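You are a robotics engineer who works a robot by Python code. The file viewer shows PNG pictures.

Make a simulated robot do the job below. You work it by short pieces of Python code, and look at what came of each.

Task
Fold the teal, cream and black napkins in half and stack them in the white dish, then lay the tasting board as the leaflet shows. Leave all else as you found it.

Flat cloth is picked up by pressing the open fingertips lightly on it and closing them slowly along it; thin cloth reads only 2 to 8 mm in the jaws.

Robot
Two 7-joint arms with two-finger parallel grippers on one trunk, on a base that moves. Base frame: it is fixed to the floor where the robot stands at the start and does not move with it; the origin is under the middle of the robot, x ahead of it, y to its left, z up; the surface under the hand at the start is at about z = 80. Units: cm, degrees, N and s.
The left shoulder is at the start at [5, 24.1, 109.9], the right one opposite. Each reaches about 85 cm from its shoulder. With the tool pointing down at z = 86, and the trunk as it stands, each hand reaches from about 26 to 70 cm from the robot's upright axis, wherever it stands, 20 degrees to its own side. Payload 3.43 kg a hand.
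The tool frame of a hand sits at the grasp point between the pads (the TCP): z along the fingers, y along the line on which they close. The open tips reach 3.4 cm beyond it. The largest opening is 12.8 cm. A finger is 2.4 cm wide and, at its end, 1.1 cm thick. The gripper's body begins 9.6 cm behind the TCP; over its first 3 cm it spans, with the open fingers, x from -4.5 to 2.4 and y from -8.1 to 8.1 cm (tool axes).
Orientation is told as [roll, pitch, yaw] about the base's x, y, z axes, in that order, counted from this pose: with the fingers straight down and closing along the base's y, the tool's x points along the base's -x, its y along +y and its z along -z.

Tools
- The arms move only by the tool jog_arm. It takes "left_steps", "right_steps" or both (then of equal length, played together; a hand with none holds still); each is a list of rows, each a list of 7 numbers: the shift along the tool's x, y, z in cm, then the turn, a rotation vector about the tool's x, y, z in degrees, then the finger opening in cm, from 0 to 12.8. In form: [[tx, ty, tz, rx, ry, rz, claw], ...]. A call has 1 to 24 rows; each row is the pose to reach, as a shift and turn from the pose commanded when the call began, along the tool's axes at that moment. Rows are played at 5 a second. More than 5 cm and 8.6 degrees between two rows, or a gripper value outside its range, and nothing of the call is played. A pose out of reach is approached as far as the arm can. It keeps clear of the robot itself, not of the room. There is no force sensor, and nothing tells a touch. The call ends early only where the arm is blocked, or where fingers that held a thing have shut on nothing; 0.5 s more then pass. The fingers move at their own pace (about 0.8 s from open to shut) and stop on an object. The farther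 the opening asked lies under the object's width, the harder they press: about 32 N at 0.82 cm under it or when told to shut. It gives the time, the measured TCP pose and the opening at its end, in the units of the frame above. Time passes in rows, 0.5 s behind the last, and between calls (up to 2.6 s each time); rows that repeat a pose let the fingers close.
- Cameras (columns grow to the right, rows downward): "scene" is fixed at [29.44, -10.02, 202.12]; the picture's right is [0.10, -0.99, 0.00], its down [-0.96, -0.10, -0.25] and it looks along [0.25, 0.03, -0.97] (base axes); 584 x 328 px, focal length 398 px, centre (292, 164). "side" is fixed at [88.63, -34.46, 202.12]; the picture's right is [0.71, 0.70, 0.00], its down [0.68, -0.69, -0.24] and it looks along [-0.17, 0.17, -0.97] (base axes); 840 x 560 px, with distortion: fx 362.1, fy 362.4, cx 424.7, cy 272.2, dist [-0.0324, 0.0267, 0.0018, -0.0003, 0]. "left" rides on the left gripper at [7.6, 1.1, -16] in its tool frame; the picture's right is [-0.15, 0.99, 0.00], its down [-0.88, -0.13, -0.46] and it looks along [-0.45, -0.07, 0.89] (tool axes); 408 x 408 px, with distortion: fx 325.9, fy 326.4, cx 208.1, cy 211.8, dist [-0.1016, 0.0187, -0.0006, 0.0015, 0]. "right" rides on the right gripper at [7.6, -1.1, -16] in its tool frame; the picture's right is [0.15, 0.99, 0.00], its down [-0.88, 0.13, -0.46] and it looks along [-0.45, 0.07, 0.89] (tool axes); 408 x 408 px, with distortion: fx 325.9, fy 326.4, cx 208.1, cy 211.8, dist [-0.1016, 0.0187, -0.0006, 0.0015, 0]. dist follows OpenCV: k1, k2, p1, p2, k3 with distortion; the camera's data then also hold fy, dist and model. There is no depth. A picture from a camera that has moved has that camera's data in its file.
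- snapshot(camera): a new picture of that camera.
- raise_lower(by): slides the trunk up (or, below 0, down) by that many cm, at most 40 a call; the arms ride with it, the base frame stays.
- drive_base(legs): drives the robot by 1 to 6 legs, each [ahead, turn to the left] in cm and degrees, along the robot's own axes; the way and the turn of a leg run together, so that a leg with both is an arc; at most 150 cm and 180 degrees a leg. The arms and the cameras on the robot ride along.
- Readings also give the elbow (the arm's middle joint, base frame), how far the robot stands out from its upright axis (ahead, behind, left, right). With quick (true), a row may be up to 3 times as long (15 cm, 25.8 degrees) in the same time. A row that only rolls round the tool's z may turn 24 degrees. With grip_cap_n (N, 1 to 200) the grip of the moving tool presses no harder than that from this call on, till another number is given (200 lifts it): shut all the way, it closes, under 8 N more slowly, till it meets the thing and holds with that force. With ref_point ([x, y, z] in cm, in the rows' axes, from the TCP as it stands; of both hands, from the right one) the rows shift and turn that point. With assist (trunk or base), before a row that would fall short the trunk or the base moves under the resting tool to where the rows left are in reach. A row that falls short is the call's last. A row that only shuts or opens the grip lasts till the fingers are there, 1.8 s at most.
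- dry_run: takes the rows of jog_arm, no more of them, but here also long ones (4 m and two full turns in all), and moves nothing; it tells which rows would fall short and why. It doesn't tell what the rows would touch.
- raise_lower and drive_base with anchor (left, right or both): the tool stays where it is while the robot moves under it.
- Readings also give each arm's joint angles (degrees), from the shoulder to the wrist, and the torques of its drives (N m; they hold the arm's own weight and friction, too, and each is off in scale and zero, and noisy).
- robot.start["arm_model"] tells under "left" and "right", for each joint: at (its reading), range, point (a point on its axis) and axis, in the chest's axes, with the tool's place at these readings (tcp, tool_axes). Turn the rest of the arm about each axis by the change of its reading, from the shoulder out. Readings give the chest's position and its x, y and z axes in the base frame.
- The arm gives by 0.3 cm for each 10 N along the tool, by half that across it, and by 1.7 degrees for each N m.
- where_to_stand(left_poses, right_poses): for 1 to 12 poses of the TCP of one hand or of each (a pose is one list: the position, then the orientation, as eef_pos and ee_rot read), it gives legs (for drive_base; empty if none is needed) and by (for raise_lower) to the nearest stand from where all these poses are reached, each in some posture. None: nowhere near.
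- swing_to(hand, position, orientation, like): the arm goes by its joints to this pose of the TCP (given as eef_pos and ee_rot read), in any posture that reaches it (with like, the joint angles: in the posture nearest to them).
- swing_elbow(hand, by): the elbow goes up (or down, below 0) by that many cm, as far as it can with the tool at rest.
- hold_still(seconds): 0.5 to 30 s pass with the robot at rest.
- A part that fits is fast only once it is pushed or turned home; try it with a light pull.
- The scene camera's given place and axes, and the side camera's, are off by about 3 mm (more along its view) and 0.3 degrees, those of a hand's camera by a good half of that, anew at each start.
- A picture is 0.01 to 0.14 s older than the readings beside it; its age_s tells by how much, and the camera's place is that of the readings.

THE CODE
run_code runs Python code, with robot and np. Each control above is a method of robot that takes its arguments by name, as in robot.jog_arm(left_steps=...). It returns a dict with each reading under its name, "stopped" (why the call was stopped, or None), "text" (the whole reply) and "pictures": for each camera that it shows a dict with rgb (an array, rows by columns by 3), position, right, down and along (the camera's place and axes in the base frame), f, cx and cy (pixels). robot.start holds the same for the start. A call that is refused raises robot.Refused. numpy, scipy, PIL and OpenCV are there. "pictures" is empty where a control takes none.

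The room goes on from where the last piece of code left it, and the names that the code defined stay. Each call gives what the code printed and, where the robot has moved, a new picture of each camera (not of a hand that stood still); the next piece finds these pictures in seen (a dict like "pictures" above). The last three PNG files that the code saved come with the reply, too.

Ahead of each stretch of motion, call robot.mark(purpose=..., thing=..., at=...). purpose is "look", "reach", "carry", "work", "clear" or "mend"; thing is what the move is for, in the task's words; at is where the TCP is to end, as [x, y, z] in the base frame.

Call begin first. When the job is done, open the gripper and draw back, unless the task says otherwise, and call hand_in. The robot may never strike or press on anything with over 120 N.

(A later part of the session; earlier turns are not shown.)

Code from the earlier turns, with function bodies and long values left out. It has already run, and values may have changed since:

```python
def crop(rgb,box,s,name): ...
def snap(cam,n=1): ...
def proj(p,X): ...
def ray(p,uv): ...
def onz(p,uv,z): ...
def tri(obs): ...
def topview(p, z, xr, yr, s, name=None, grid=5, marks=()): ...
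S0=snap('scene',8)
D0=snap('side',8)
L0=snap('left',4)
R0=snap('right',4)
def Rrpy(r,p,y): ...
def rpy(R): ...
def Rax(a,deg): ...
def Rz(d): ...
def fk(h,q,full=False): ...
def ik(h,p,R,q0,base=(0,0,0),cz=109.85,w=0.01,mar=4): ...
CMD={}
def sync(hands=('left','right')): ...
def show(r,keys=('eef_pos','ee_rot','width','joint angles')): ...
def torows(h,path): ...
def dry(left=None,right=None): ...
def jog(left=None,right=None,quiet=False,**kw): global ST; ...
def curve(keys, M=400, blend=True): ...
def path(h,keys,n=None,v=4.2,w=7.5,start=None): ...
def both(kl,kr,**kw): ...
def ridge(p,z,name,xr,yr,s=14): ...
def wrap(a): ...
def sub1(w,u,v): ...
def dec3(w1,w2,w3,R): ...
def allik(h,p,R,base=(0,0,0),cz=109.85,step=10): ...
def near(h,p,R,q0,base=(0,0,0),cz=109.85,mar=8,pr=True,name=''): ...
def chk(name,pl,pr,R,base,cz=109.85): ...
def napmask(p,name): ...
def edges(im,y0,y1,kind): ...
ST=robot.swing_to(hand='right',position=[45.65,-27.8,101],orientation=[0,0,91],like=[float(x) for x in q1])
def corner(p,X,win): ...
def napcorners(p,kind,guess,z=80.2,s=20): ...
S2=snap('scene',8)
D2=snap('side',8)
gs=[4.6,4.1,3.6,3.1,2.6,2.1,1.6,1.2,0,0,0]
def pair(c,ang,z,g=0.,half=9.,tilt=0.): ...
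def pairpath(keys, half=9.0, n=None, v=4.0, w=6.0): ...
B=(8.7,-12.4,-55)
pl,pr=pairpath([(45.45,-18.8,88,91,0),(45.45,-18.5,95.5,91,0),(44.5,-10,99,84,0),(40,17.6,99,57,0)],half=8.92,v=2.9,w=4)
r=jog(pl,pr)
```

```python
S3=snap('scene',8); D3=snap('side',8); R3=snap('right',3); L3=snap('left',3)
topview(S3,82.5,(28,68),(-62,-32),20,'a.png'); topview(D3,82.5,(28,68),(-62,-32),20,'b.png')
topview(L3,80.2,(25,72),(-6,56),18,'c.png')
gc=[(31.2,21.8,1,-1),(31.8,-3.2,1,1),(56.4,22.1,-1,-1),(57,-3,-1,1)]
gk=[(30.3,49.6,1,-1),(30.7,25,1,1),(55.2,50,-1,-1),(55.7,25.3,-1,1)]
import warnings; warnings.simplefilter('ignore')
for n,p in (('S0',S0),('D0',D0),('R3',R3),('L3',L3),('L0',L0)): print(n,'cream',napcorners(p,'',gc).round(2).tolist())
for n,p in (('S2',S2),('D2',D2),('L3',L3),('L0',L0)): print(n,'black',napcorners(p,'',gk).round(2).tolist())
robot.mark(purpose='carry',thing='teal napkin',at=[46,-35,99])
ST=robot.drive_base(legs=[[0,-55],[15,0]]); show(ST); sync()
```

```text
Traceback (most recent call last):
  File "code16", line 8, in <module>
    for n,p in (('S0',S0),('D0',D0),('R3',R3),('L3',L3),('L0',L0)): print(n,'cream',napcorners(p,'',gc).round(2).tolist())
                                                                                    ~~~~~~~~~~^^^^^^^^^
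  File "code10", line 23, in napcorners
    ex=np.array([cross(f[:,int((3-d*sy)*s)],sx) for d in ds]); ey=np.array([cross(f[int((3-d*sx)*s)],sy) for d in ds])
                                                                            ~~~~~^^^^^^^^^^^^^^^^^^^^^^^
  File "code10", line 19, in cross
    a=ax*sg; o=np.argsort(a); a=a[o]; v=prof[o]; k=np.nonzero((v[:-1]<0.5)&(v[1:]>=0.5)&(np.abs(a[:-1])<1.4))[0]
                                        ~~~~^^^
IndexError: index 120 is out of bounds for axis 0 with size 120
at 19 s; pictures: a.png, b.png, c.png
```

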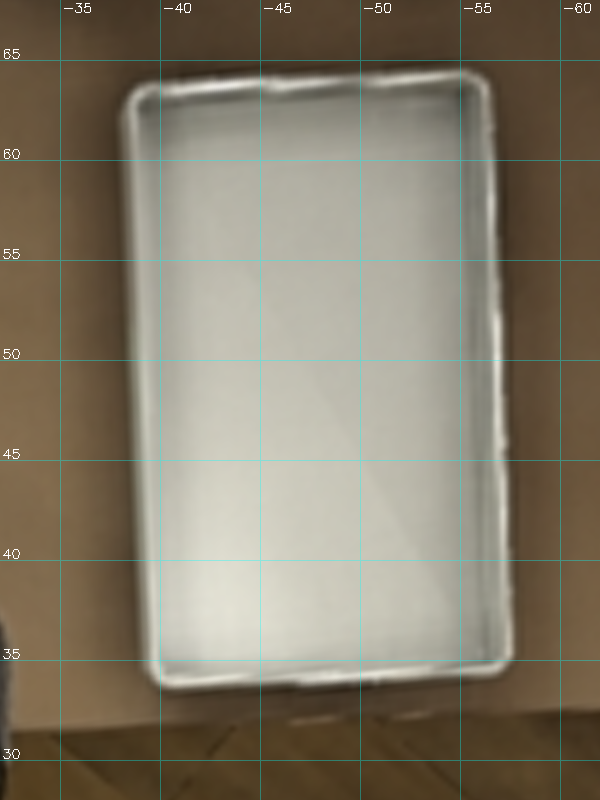

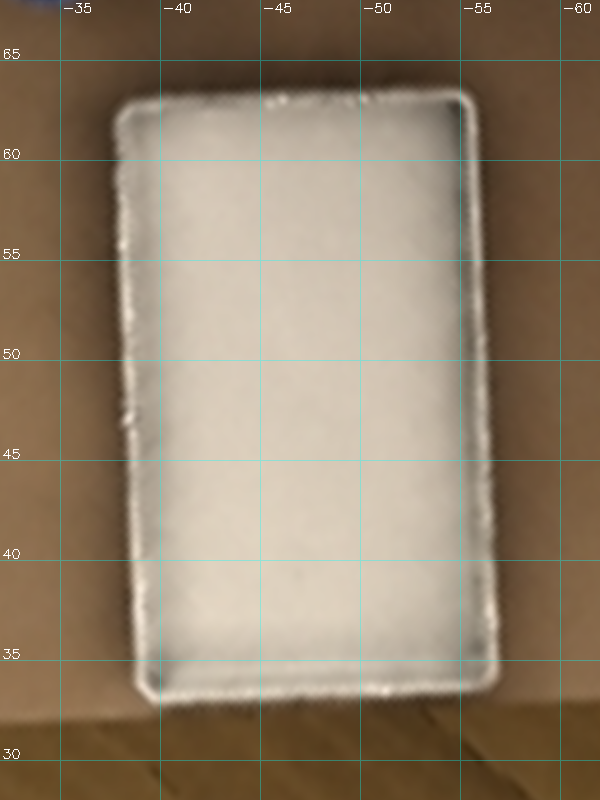

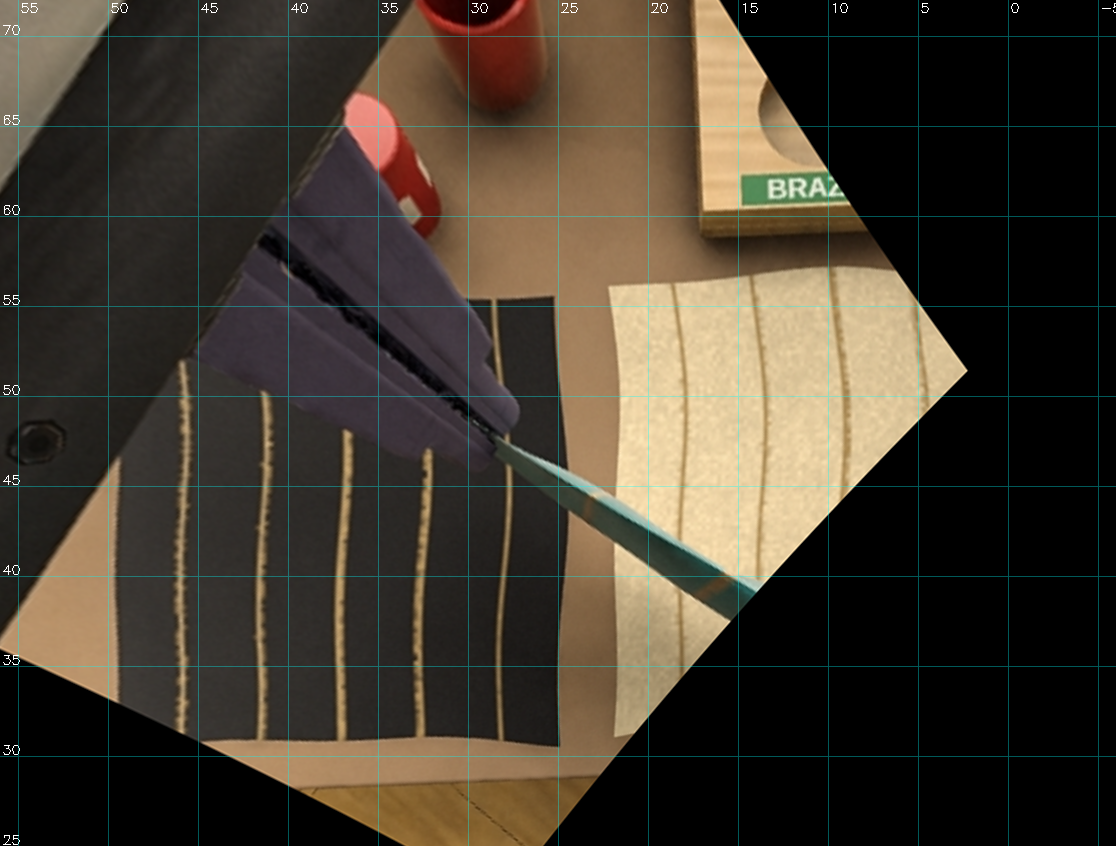

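```python
_tv=topview
def topview(p,z,xr,yr,s,name=None,grid=5,marks=()):
    return _tv(p,z,(xr[0]+1e-6,xr[1]),(yr[0]+1e-6,yr[1]),s,name,grid,marks)
for n,p in (('S0',S0),('D0',D0),('R3',R3),('L3',L3),('L0',L0)): print(n,'cream',napcorners(p,'',gc).round(2).tolist())
for n,p in (('S2',S2),('D2',D2),('L3',L3),('L0',L0)): print(n,'black',napcorners(p,'',gk).round(2).tolist())
robot.mark(purpose='carry',thing='teal napkin',at=[46,-35,99])
ST=robot.drive_base(legs=[[0,-55],[15,0]]); show(ST); sync(); print(ST['stands out'])
```

```text
S0 cream [[31.78, 21.37], [32.24, -3.51], [56.93, 21.53], [57.31, -3.4]]
D0 cream [[31.13, 21.89], [31.46, -2.83], [56.1, 22.13], [56.59, -2.87]]
R3 cream [[31.39, 21.48], [31.4, -2.57], [nan, 23.39], [nan, nan]]
L3 cream [[32.1, 21.76], [nan, nan], [56.22, 22.01], [nan, nan]]
L0 cream [[nan, nan], [nan, nan], [56.38, 21.97], [nan, nan]]
S2 black [[30.82, 49.19], [31.19, 23.86], [55.63, 49.31], [56.09, 24.77]]
D2 black [[30.11, 49.76], [30.42, 25.16], [54.96, 49.96], [55.34, 25.27]]
L3 black [[nan, nan], [30.71, 25.0], [54.46, 49.2], [55.44, 25.19]]
L0 black [[nan, nan], [nan, nan], [nan, nan], [55.6, 25.16]]
t 22.9 stopped None base [8.05, -12.36, -55.8] chest [8.62, -12.57, 109.83]
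  left [54.62, -35.36, 98.89] [0.1, 0.0, 1.2] 0.2 [118.3, 49.9, -103.9, 101.1, -71.0, 94.6, -73.5]
  right [36.89, -35.88, 99.02] [0.7, 0.2, 1.2] 0.2 [123.0, -4.9, -100.5, 85.5, 124.8, -80.9, 27.7]
[52.0, 28.0, 53.0, 30.0]
at 23 s; pictures: scene, right, left, side
```

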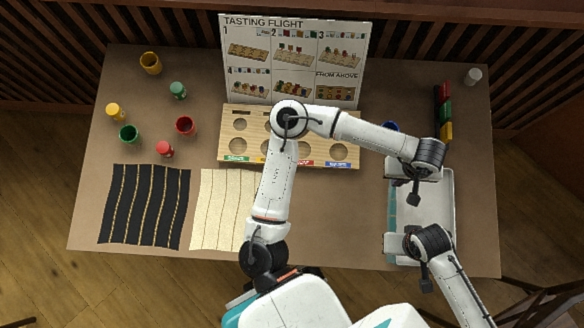

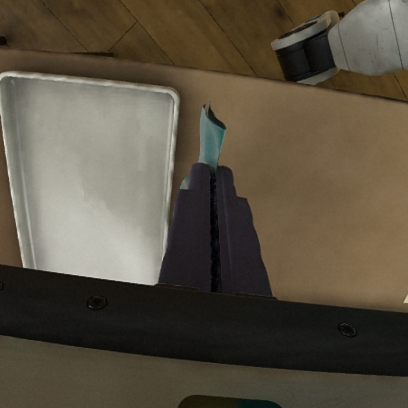

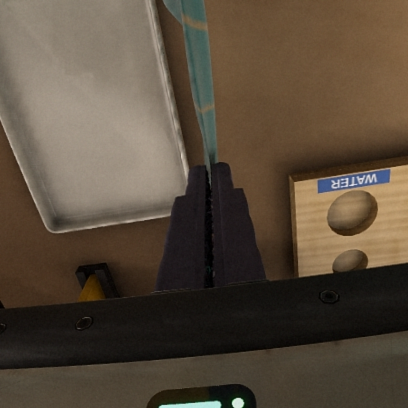

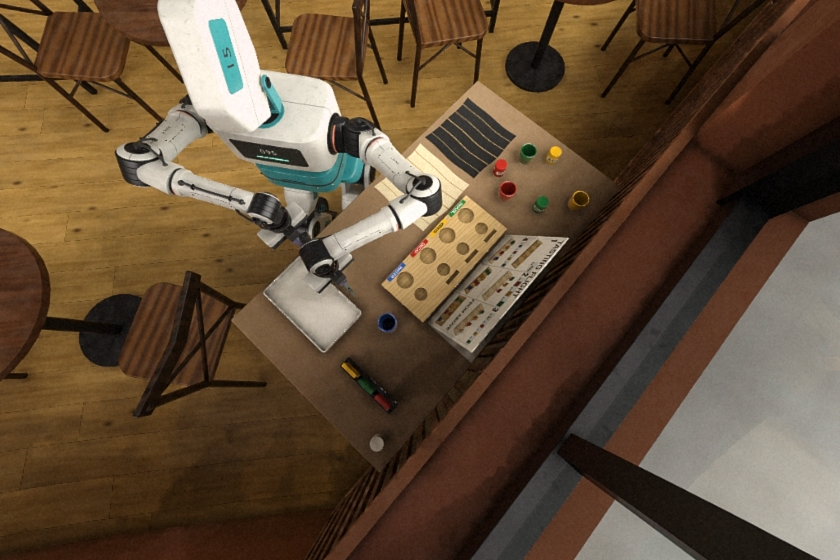

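```python
R4=snap('right',3); L4=snap('left',3)
a=topview(R4,82.5,(28,68),(-62,-32),20,'a.png'); b=topview(L4,82.5,(28,75),(-62,-15),20,'b.png'); topview(R0,82.5,(28,68),(-62,-32),20,'c.png')
```

```text
at 25 s; pictures: a.png, b.png, c.png
```

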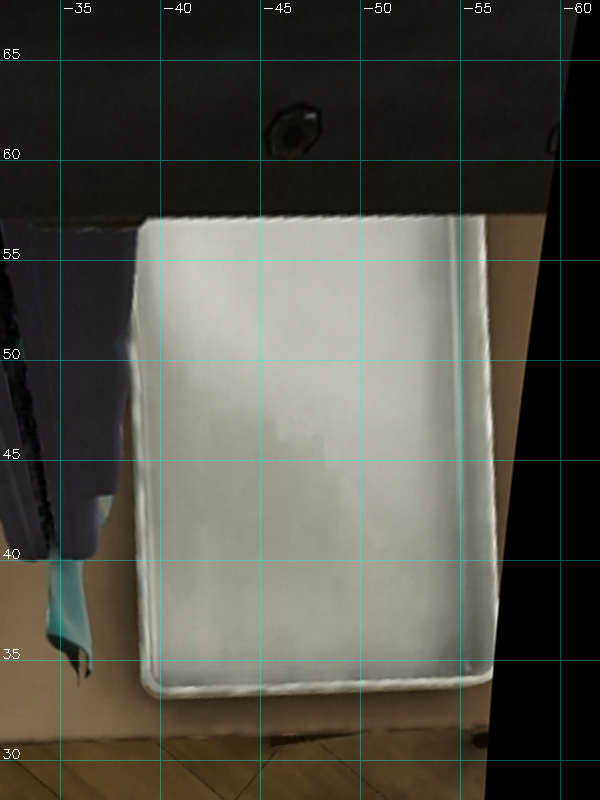

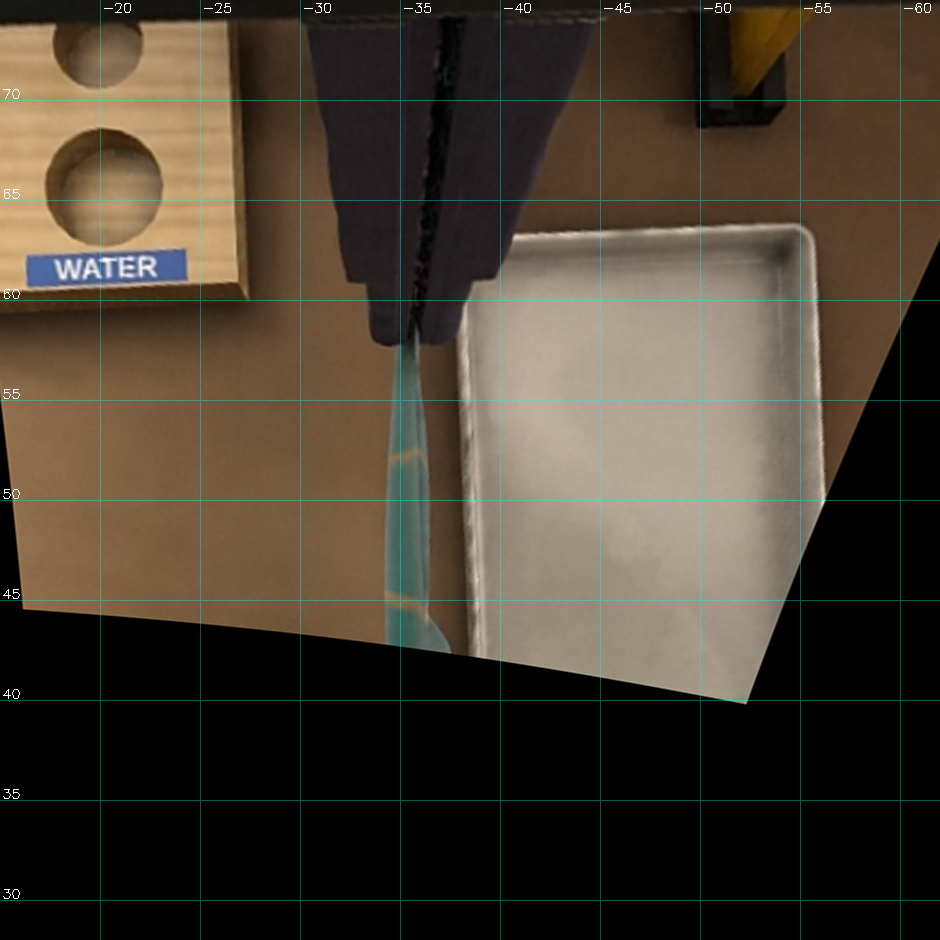

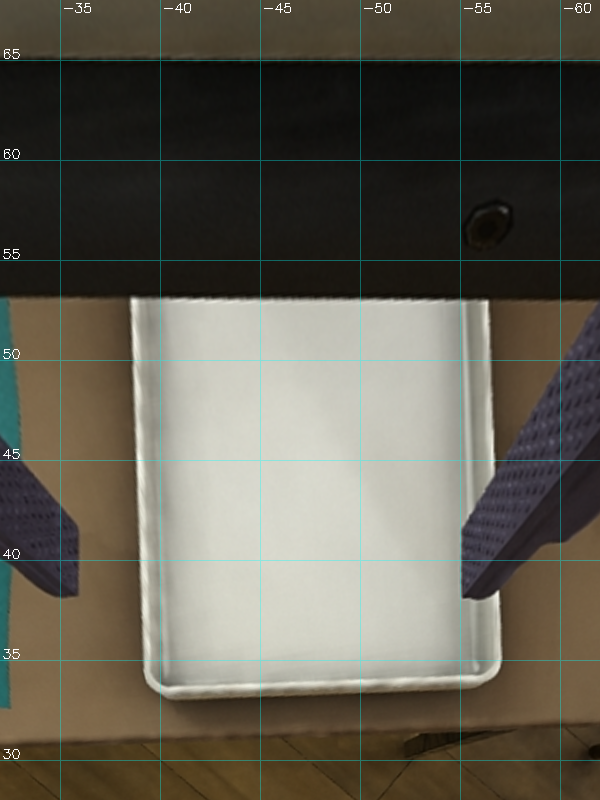

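```python
robot.mark(purpose='carry',thing='teal napkin',at=[48.5,-50.8,85.6])
CMD['left'][1]=Rrpy(0,0,1.2); CMD['right'][1]=Rrpy(0.3,0.1,1.2)
pl,pr=pairpath([(48.0,-36.5,94.9,2,0),(48.2,-40,92,2,0),(48.35,-44.5,89,2,0),(48.45,-48,86.9,2,0),(48.55,-50.8,85.6,2,0)],half=8.92,v=1.35)
print(len(pl)); r=dry(pl,pr)
if 'every row' in r['text']: r=jog(pl,pr)
```

```text
18
DRY: every row is in reach
t 28.9 stopped None base [8.04, -12.33, -55.8] chest [8.48, -12.36, 109.92]
  left [57.32, -50.27, 85.76] [-0.1, -0.1, 1.7] 0.2 [98.0, 24.2, -106.9, 63.1, -77.3, 81.3, -86.0]
  right [39.54, -50.93, 85.65] [0.4, 0.0, 1.7] 0.2 [104.4, -1.2, -113.6, 69.2, 113.2, -73.8, 6.7]
at 29 s; pictures: scene, right, left, side
```

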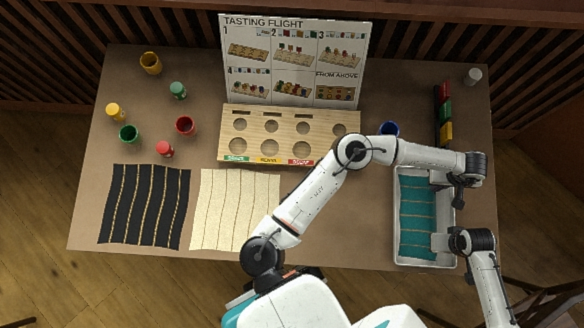

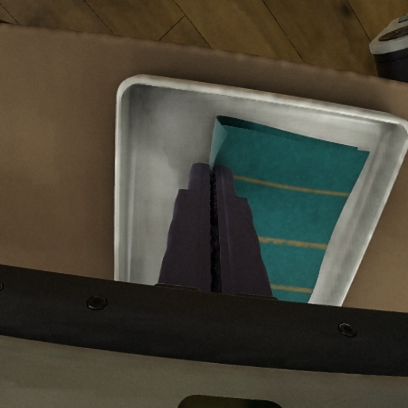

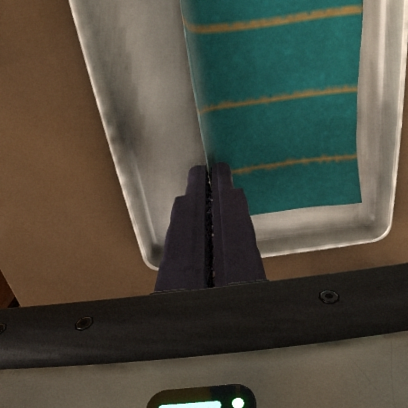

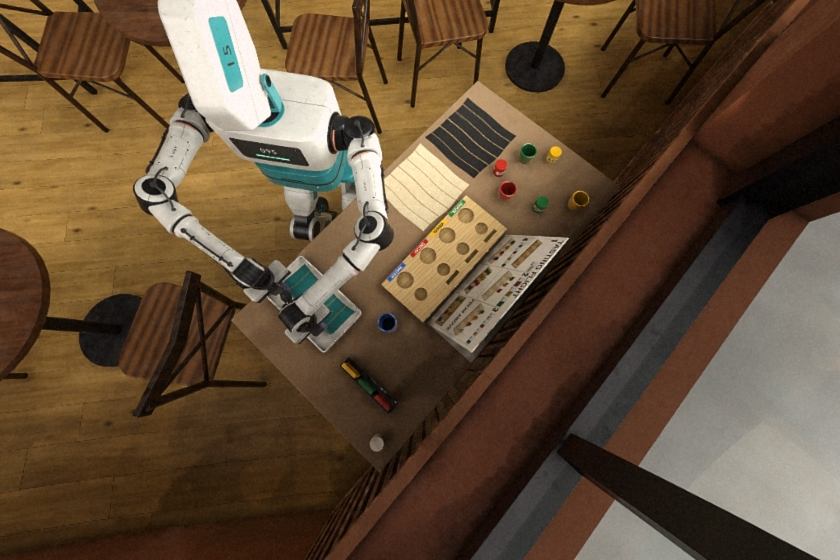

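```python
def release(z0,cx=48.55,cy=-50.8):
    pl,pr=pairpath([(cx+0.05,cy-1.4,z0+1.2,2,4.5),(cx+0.05,cy-1.6,z0+4,2,5),(cx-0.5,cy+1,z0+8,2,5),(45,-38,97,2,5)],half=8.92,v=3.2)
    pl=[(CMD['left'][0],CMD['left'][1],3.5)]+[(p,R,max(g,3.5)) for p,R,g in pl]; pr=[(CMD['right'][0],CMD['right'][1],3.5)]+[(p,R,max(g,3.5)) for p,R,g in pr]
    return jog(pl,pr)
robot.mark(purpose='clear',thing='teal napkin',at=[45,-38,97])
r=release(85.6)
```

```text
t 32.0 stopped None base [8.04, -12.34, -55.8] chest [8.47, -12.37, 109.8]
  left [53.81, -37.51, 97.13] [-0.3, -0.2, 2.2] 4.99 [115.5, 46.3, -104.2, 99.0, -72.5, 91.6, -71.4]
  right [35.92, -38.14, 97.08] [0.4, 0.0, 2.2] 4.99 [121.5, -1.7, -103.4, 88.4, 122.9, -78.4, 25.2]
at 32 s; pictures: scene, right, left, side
```

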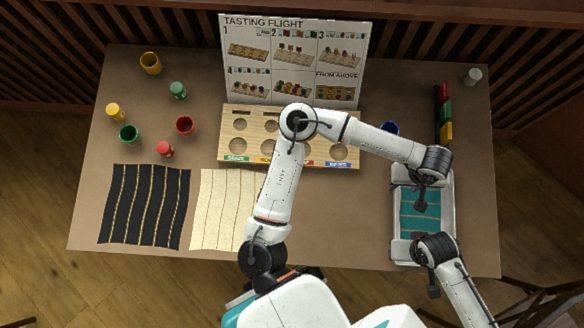

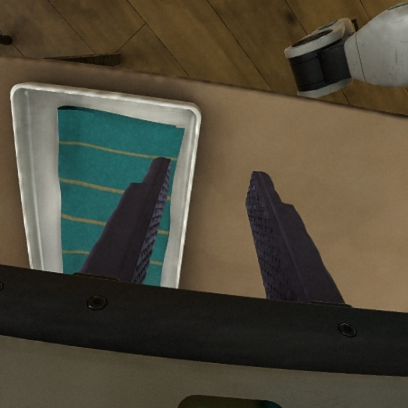

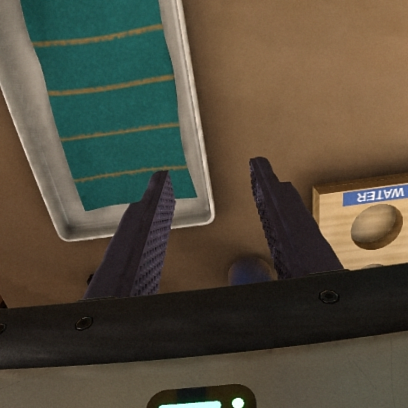

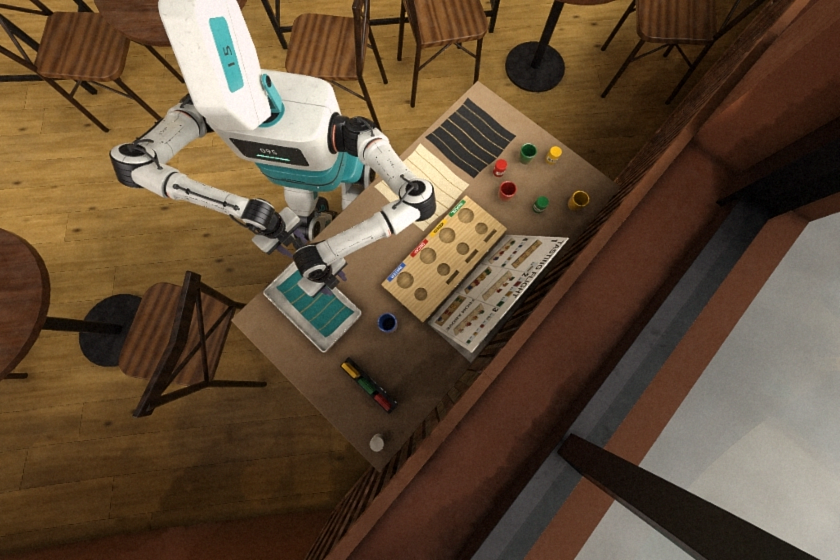

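```python
R5=snap('right',3); L5=snap('left',3)
a=topview(R5,80.8,(30,66),(-60,-35),24,'a.png'); b=topview(L5,80.8,(30,66),(-60,-35),24,'b.png'); 
def base():
    c=ST['chest position']; return (c[0],c[1],ST['robot x, y, heading'][2])
B=base(); print(B)
c=(CMD['left'][0]+CMD['right'][0])/2
for turn in (45,50,55):
    Bn=(B[0],B[1],B[2]+turn); cw=np.array([B[0],B[1],0])+Rz(turn)@(c-np.array([B[0],B[1],0])); print(turn,cw.round(1))
    a,b=pair((44.25,9.3),91,83.4); chk('cream',a[0],b[0],a[1],Bn)
    a,b=pair((44.25,9.3),91,96); chk('cream',a[0],b[0],a[1],Bn)
```

```text
(8.47, -12.37, -55.8)
45 [52.4 -4.7 97. ]
cream left d=27.5 [ 72  93 -79 134 -94  84 -37] mg 10 elbow [ 24.  41. 110.]
cream right d=51.6 [  95  -22 -101   72   99  -80   -8] mg 1 elbow [ 39. -29. 112.]
cream left d=29.0 [ 17 101   0 131 -71  95 -38] mg 13 elbow [ 24.  40. 116.]
cream right d=52.4 [110 -22 -91  69 110 -89 -11] mg 1 elbow [ 37. -29. 119.]
50 [51.6 -0.9 97. ]
cream left d=29.2 [  97   83 -103  130  -94   84  -36] mg 14 elbow [ 25.  41. 110.]
cream right d=50.1 [  95  -17 -100   78   97  -80   -4] mg 6 elbow [ 41. -29. 112.]
cream left d=30.7 [ 121   81 -103  127  -75  102  -36] mg 13 elbow [ 25.  41. 113.]
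cream right d=50.9 [111 -16 -93  75 112 -87  -7] mg 7 elbow [ 39. -29. 120.]
55 [50.4  2.9 97. ]
cream left d=31.1 [ 108   73 -116  126  -91   80  -36] mg 18 elbow [ 25.  41. 112.]
cream right d=48.4 [  95  -11 -100   83   96  -80    1] mg 12 elbow [ 43. -29. 112.]
cream left d=32.5 [113  73 -96 123 -75 100 -37] mg 15 elbow [ 25.  41. 114.]
cream right d=49.3 [110 -10 -93  80 111 -88  -3] mg 13 elbow [ 42. -30. 120.]
at 32 s; pictures: a.png, b.png
```

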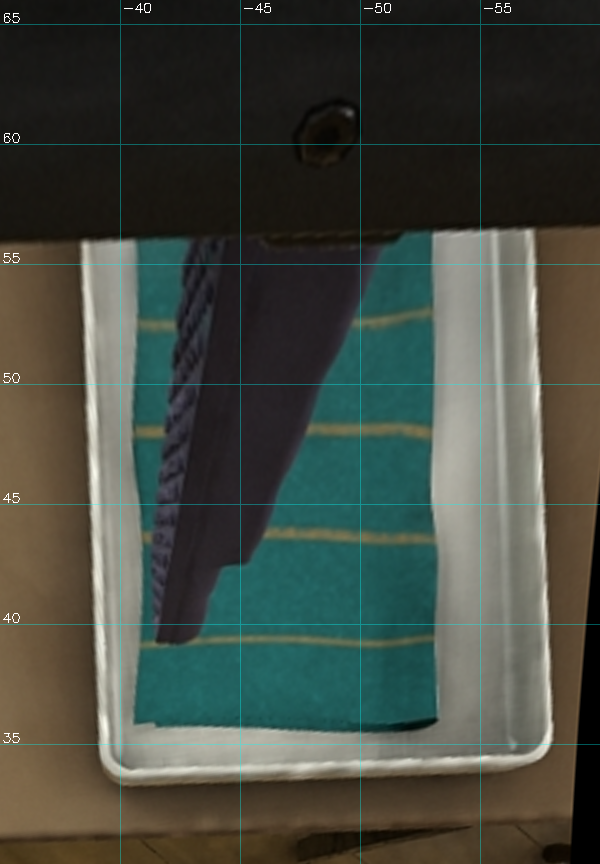

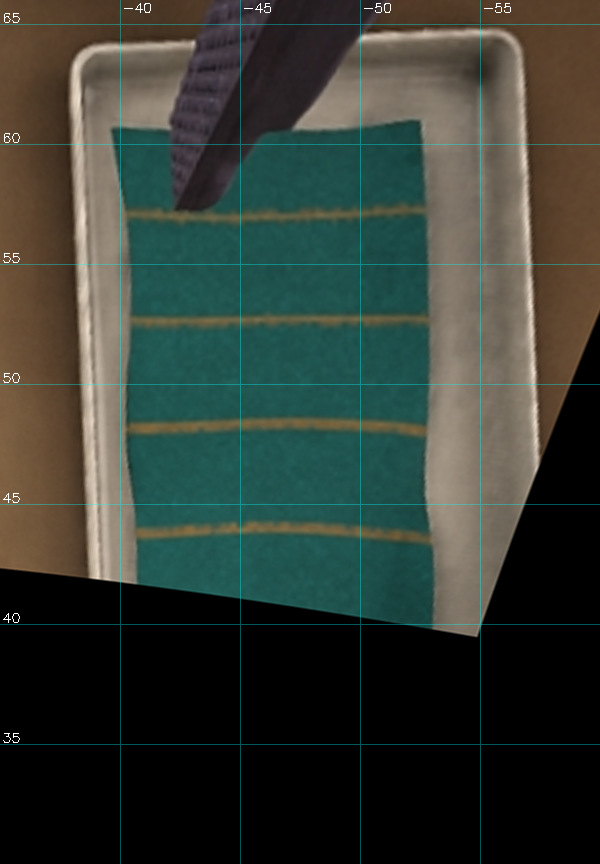

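```python
robot.mark(purpose='reach',thing='cream napkin',at=[44.2,9.3,83.4])
ST=robot.drive_base(legs=[[0,62]]); show(ST); sync()
pl,pr=pairpath([(44.4,9.3,90,91,5),(44.3,9.3,87,91,5)],half=9,v=3.5,w=6)
print(len(pl)); r=dry(pl,pr)
if 'every row' in r['text']: r=jog(pl,pr)
R6=snap('right',3); L6=snap('left',3)
a=topview(R6,80.2,(28,62),(-6,26),24,'a.png',marks=[CMD['right'][0][:2]]); b=topview(L6,80.2,(28,62),(-6,26),24,'b.png',marks=[CMD['left'][0][:2]]); 
```

```text
t 35.1 stopped None base [8.67, -12.28, 5.5] chest [8.49, -12.38, 109.8]
  left [52.41, 15.16, 97.11] [-0.2, -0.1, 63.2] 4.99 [115.4, 46.2, -104.2, 98.9, -72.4, 91.7, -71.5]
  right [44.3, -0.76, 97.08] [0.4, 0.0, 63.3] 4.99 [121.4, -1.8, -103.3, 88.3, 122.9, -78.5, 25.2]
7
DRY: every row is in reach
t 37.0 stopped None base [8.67, -12.27, 5.6] chest [8.47, -12.36, 109.73]
  left [44.09, 18.29, 86.98] [0.1, -0.1, 91.0] 4.99 [111.1, 62.0, -113.1, 120.8, -83.7, 81.6, -38.2]
  right [44.43, 0.33, 87.01] [0.2, 0.2, 91.1] 4.99 [109.5, -5.2, -108.0, 89.1, 111.0, -71.8, 2.2]
at 37 s; pictures: scene, right, left, side, a.png, b.png
```

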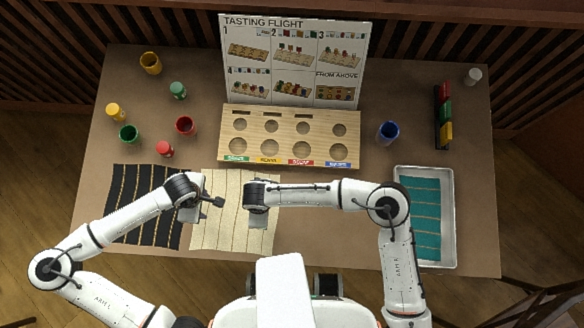

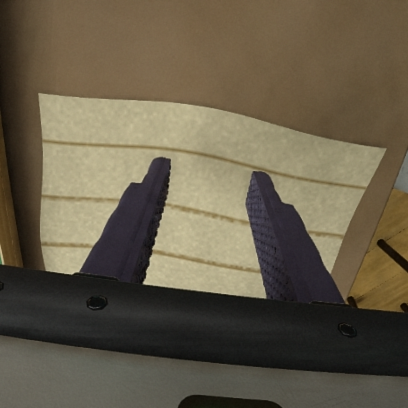

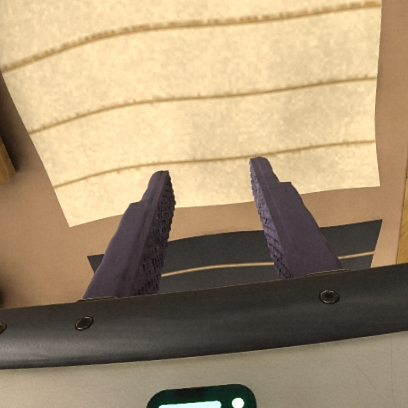

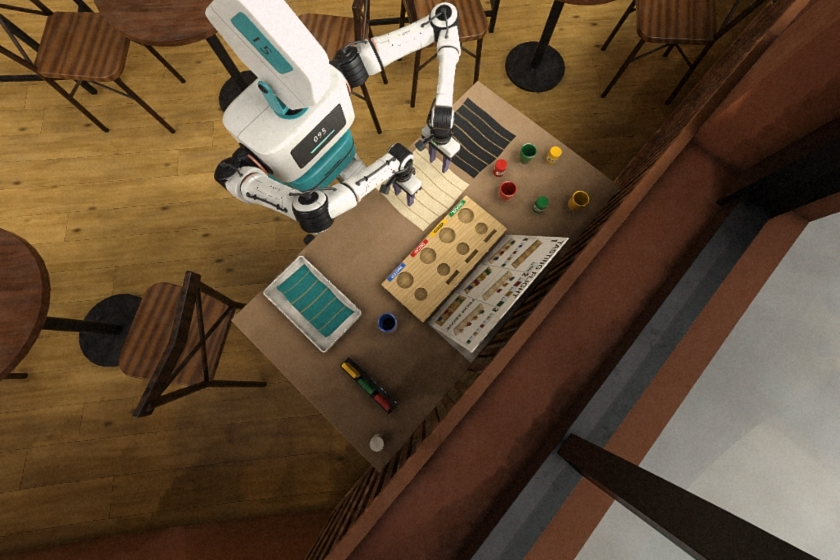

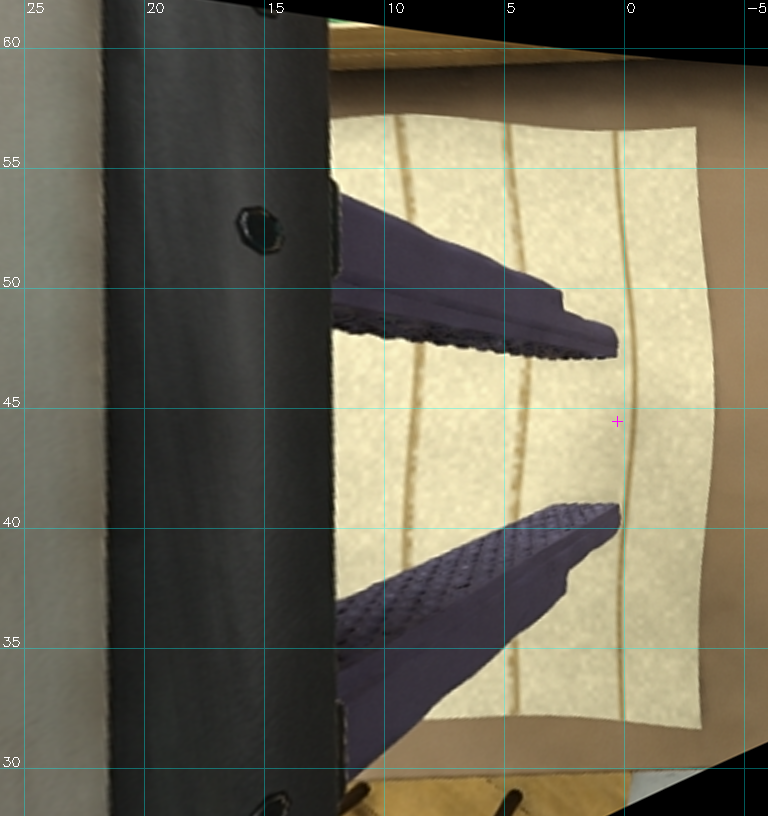

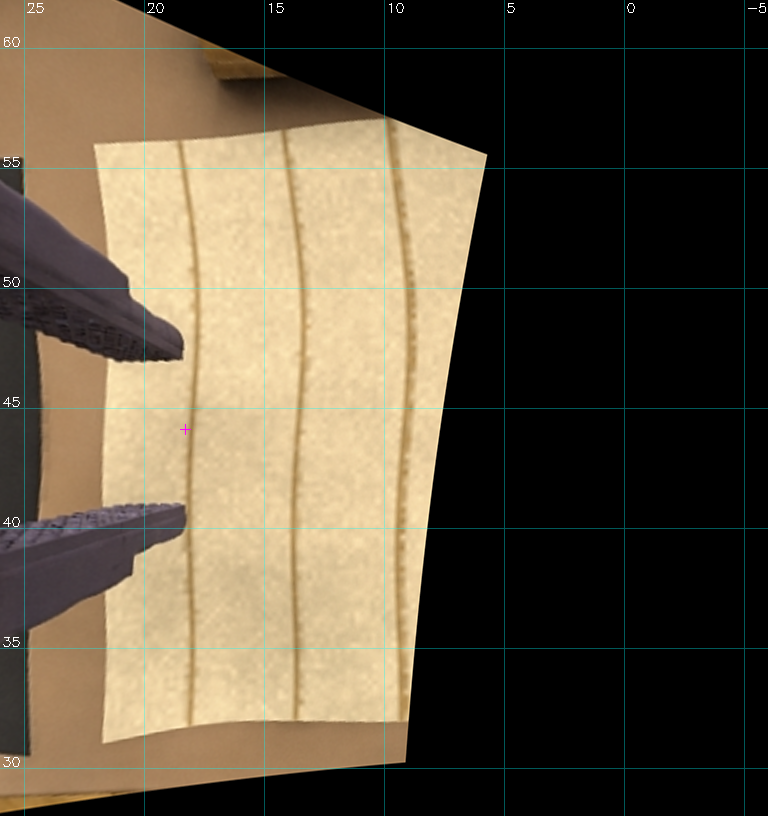

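```python
def pinch(cx,cy,ang):
    pl,pr=pairpath([(cx,cy,84.3,ang,5)],half=9,v=1.6)
    for z in (83.8,83.4,83.3,83.3):
        a,b=pair((cx,cy),ang,z,5); pl.append(a); pr.append(b)
    for g in [4.6,4.1,3.6,3.1,2.6,2.1,1.6,1.2,0]:
        a,b=pair((cx,cy),ang,83.3,g); pl.append(a); pr.append(b)
    return jog(pl,pr)
def carrypose(B):
    c=np.array([B[0],B[1],0])+Rz(B[2])@[39.5,17,0]; return c[0],c[1],57+B[2]
robot.mark(purpose='work',thing='cream napkin',at=[44.0,18.3,83.3])
r=pinch(44.13,9.3,91.1)
```

```text
t 46.2 stopped None base [8.67, -12.27, 5.6] chest [8.42, -12.38, 109.86]
  left [43.89, 18.27, 83.55] [-0.3, -0.2, 91.1] 0.0 [106.5, 61.9, -114.8, 121.3, -89.0, 77.4, -36.8]
  right [44.22, 0.34, 83.52] [-0.1, -0.3, 91.0] 0.23 [106.6, -6.3, -111.5, 89.7, 107.9, -67.4, 3.8]
at 46 s; pictures: scene, right, left, side
```

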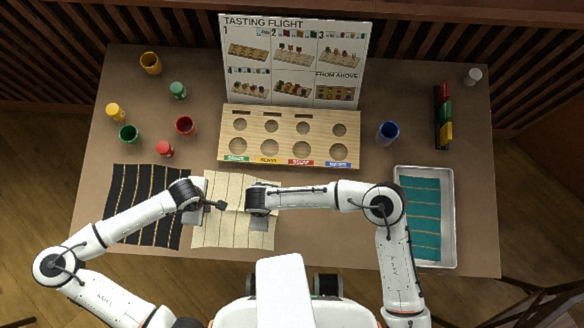

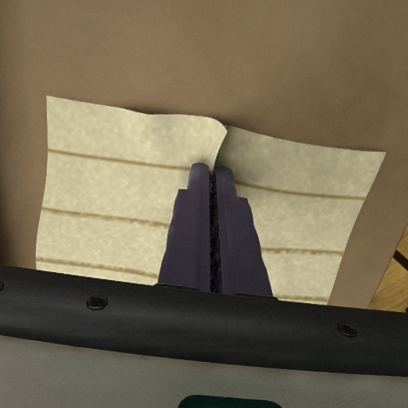

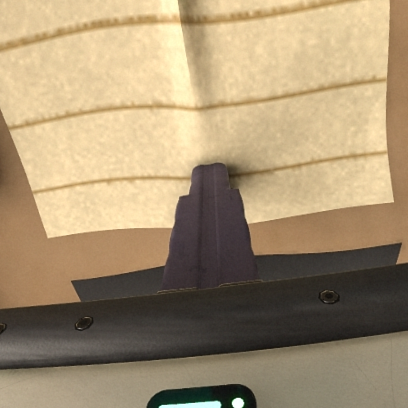

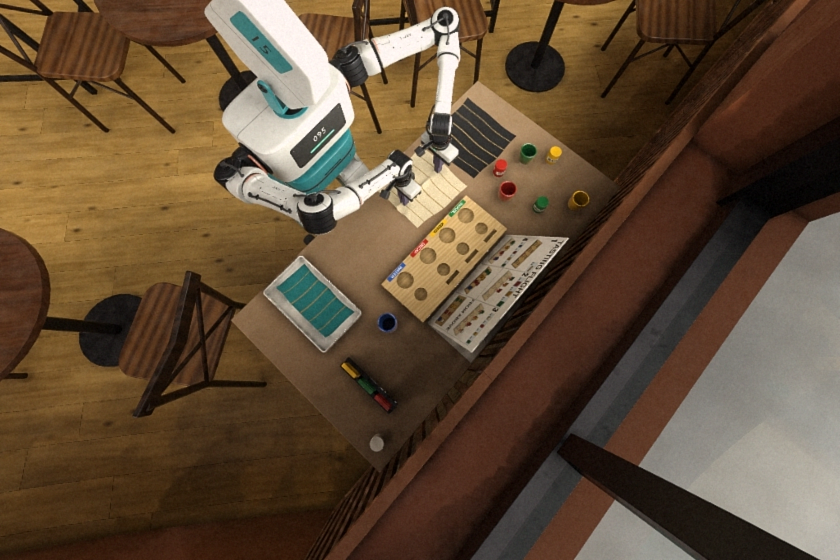

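```python
R7=snap('right',3); L7=snap('left',3)
a=topview(R7,80.2,(28,62),(-8,28),24,'a.png',marks=[CMD['right'][0][:2]]); b=topview(L7,80.2,(28,62),(-8,28),24,'b.png',marks=[CMD['left'][0][:2]]); 
S=snap('scene',4); topview(S,80.2,(28,62),(-8,28),24,'c.png')
print(ST['left_joint torques'])
```

```text
[10.18, -0.55, 3.96, -0.84, 0.07, -0.57, 0.13]
at 46 s; pictures: a.png, b.png, c.png
```

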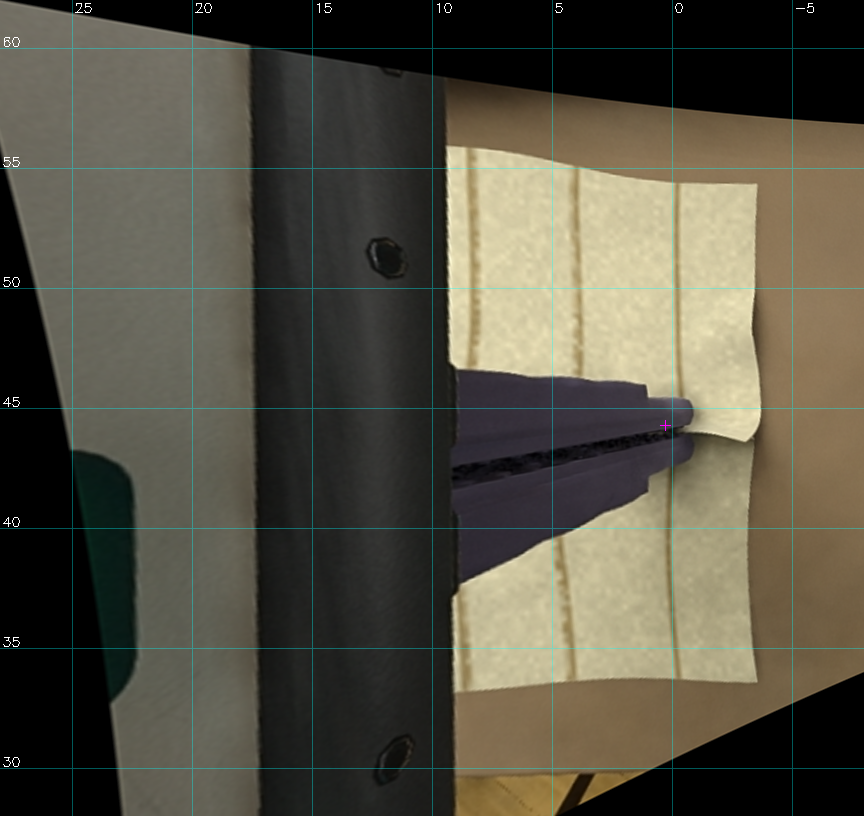

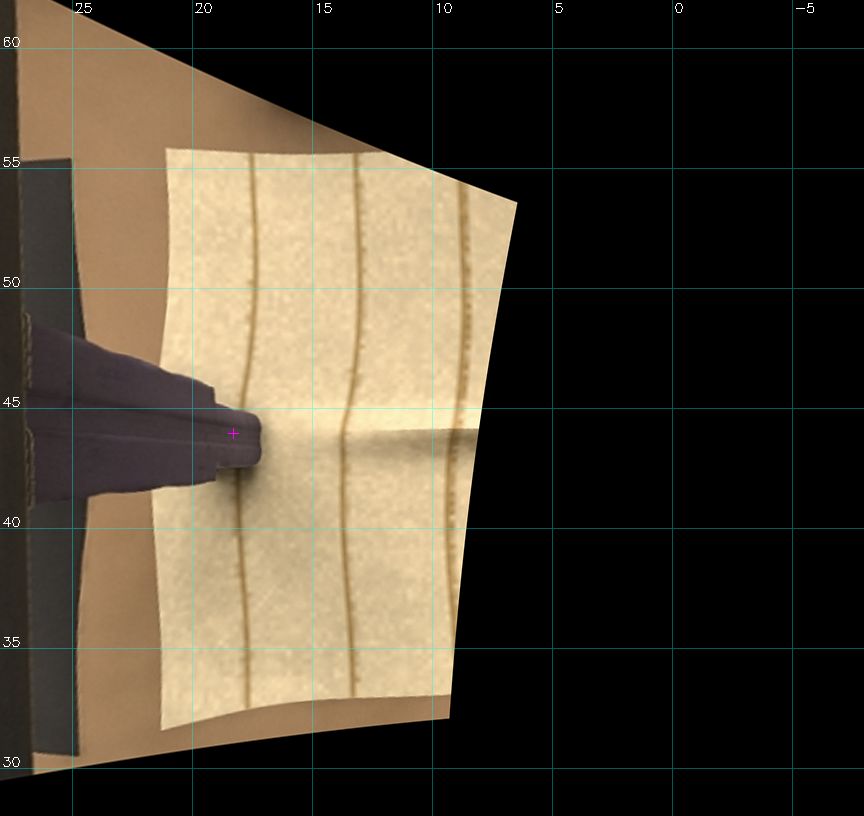

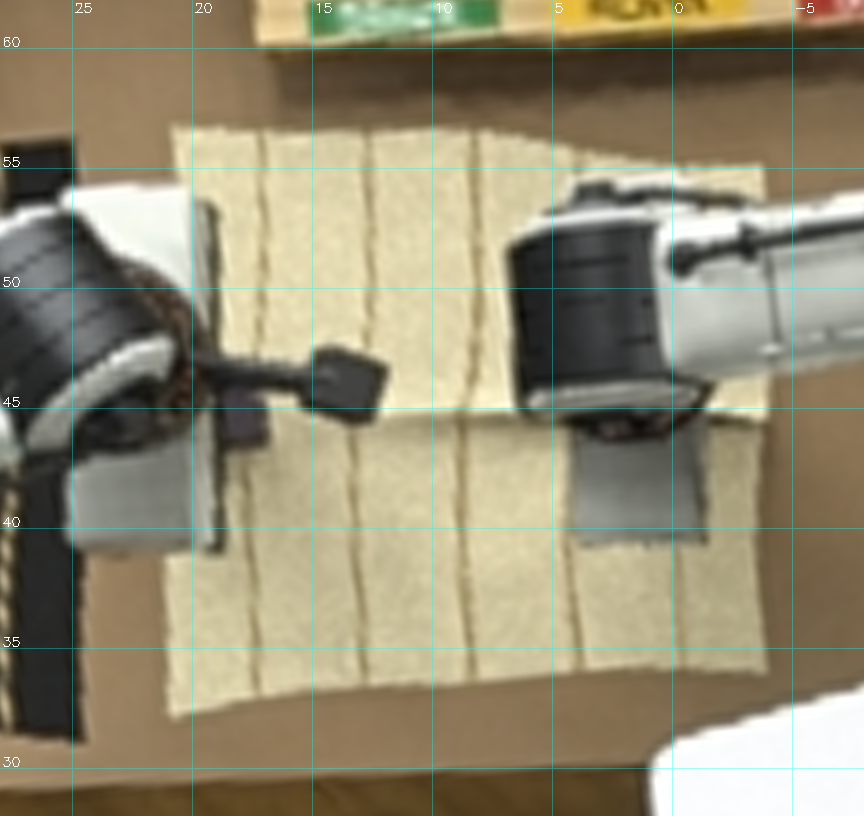

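```python
robot.mark(purpose='mend',thing='cream napkin',at=[44.0,18.1,83.3])
Rl=CMD['left'][1]; x,y=44.05,18.1
pl=[([x,y,84.3],Rl,0),([x,y,85.2],Rl,2),([x,y,85.3],Rl,5.6),([x,y,85.0],Rl,5.6),([x,y,84.3],Rl,5.6),([x,y,83.7],Rl,5.6),([x,y,83.3],Rl,5.6),([x,y,83.3],Rl,5.6)]
pl+=[([x,y,83.3],Rl,g) for g in (5.2,4.8,4.4,4.0,3.6,3.1,2.6,2.1,1.6,1.2,0)]
r=jog(left=pl)
```

```text
t 56.0 stopped None base [8.67, -12.27, 5.6] chest [8.43, -12.38, 109.86]
  left [44.19, 18.07, 83.55] [-0.1, -0.2, 91.2] 0.35 [105.5, 61.3, -113.7, 120.6, -88.9, 77.8, -36.7]
  right [44.22, 0.34, 83.52] [-0.1, -0.3, 91.0] 0.23 [106.6, -6.3, -111.5, 89.7, 108.0, -67.4, 3.8]
at 56 s; pictures: scene, left, side
```

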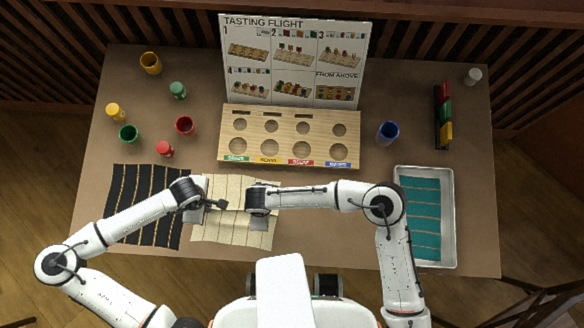

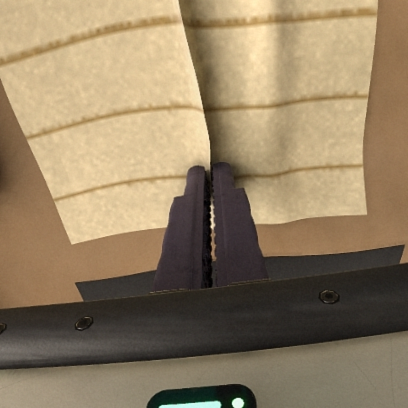

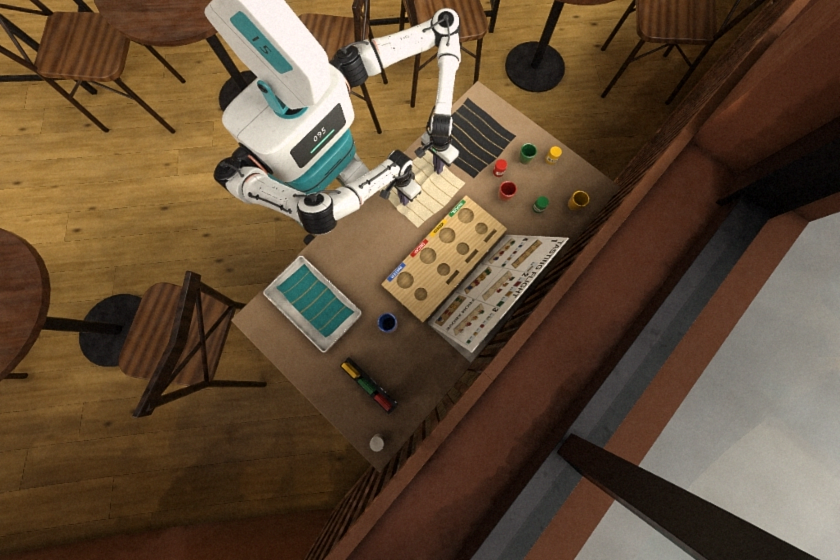

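```python
R7=snap('right',3); L7=snap('left',3)
a=topview(R7,80.2,(28,62),(-8,28),24,'a.png',marks=[CMD['right'][0][:2]]); b=topview(L7,80.2,(28,62),(-8,28),24,'b.png',marks=[CMD['left'][0][:2]]); 
```

```text
at 56 s; pictures: a.png, b.png
```

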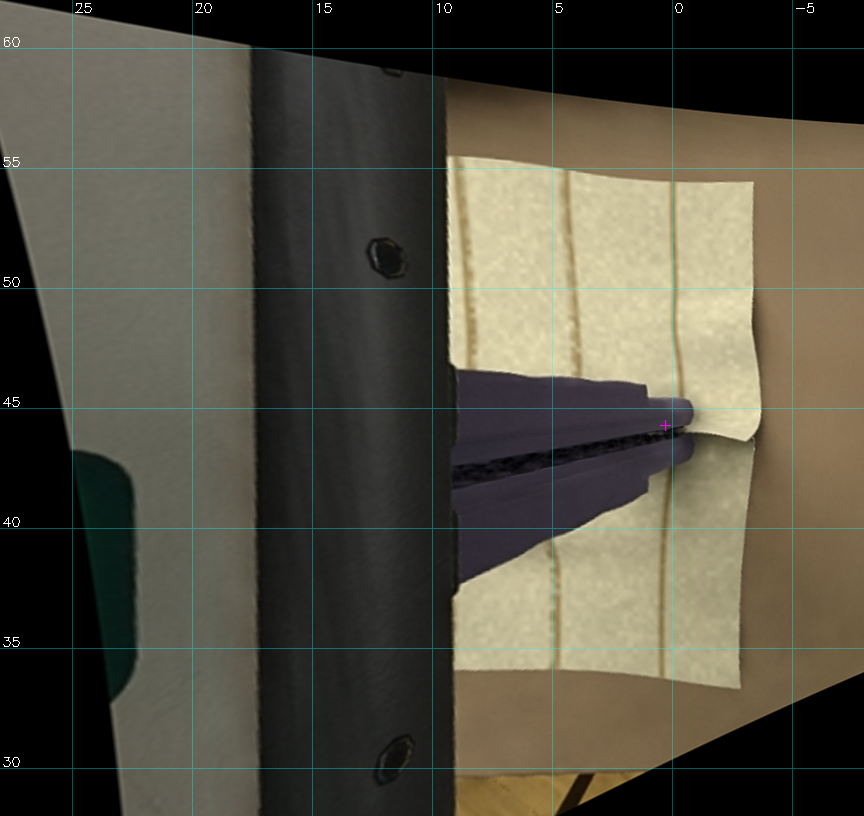

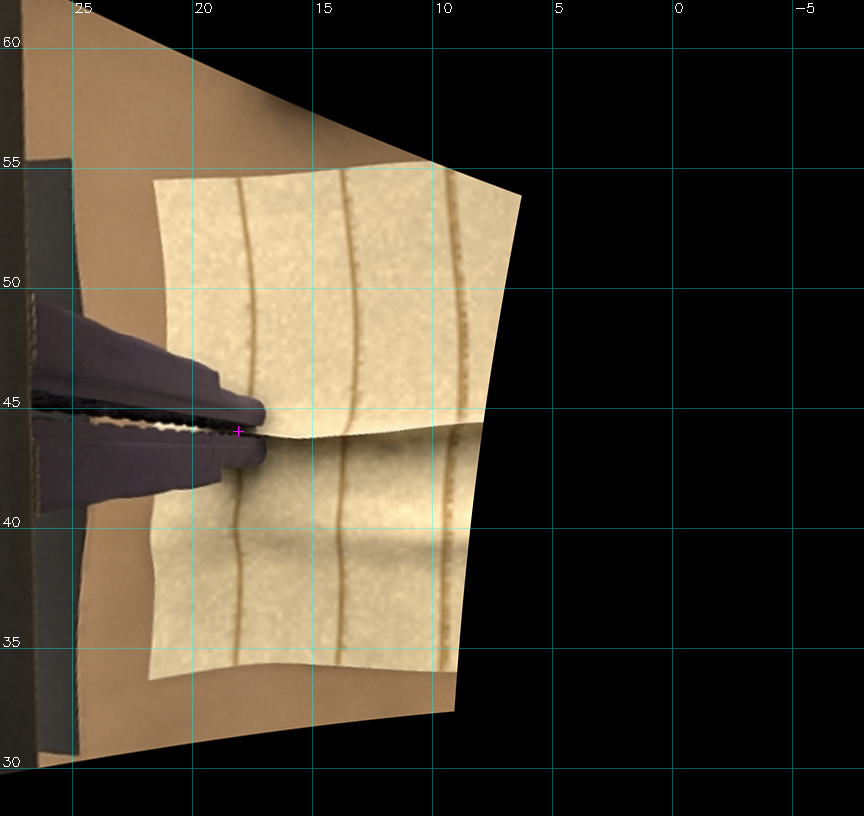

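```python
robot.mark(purpose='work',thing='cream napkin',at=[46,8.5,99])
cx,cy,ca=carrypose(base()); print(cx,cy,ca)
pl,pr=pairpath([(44.2,9.2,88,91,0),(44.3,9.2,95,89,0),(cx,cy,99,ca,0)],half=8.85,v=2.6,w=4.5)
print(len(pl)); r=dry(pl,pr)
if 'every row' in r['text']:
    r=jog(pl,pr)
    if r['left_width']>0.1 and r['right_width']>0.1 and not r['stopped']:
        robot.mark(purpose='carry',thing='cream napkin',at=[45,-35.5,99])
        ST=robot.drive_base(legs=[[0,-61.5]]); show(ST); sync()
```

```text
46.082573003376794 8.393390340177534 62.6
12
DRY: every row is in reach
t 58.9 stopped None base [8.67, -12.27, 5.6] chest [8.49, -12.37, 109.78]
  left [50.15, 16.31, 98.99] [0.0, 0.2, 62.7] 0.2 [116.9, 50.2, -101.6, 102.4, -71.2, 95.4, -71.5]
  right [42.0, 0.54, 99.02] [-0.1, -0.2, 62.8] 0.23 [124.1, -4.0, -100.7, 88.2, 124.9, -79.8, 28.5]
t 62.1 stopped None base [8.79, -12.31, -55.5] chest [8.49, -12.35, 109.83]
  left [53.6, -35.16, 98.96] [-0.2, -0.2, 1.5] 0.2 [117.7, 50.1, -102.7, 102.8, -71.2, 94.7, -71.1]
  right [35.92, -35.56, 99.0] [-0.1, -0.1, 1.1] 0.23 [124.1, -4.1, -100.8, 88.2, 124.9, -79.7, 28.9]
at 62 s; pictures: scene, right, left, side
```

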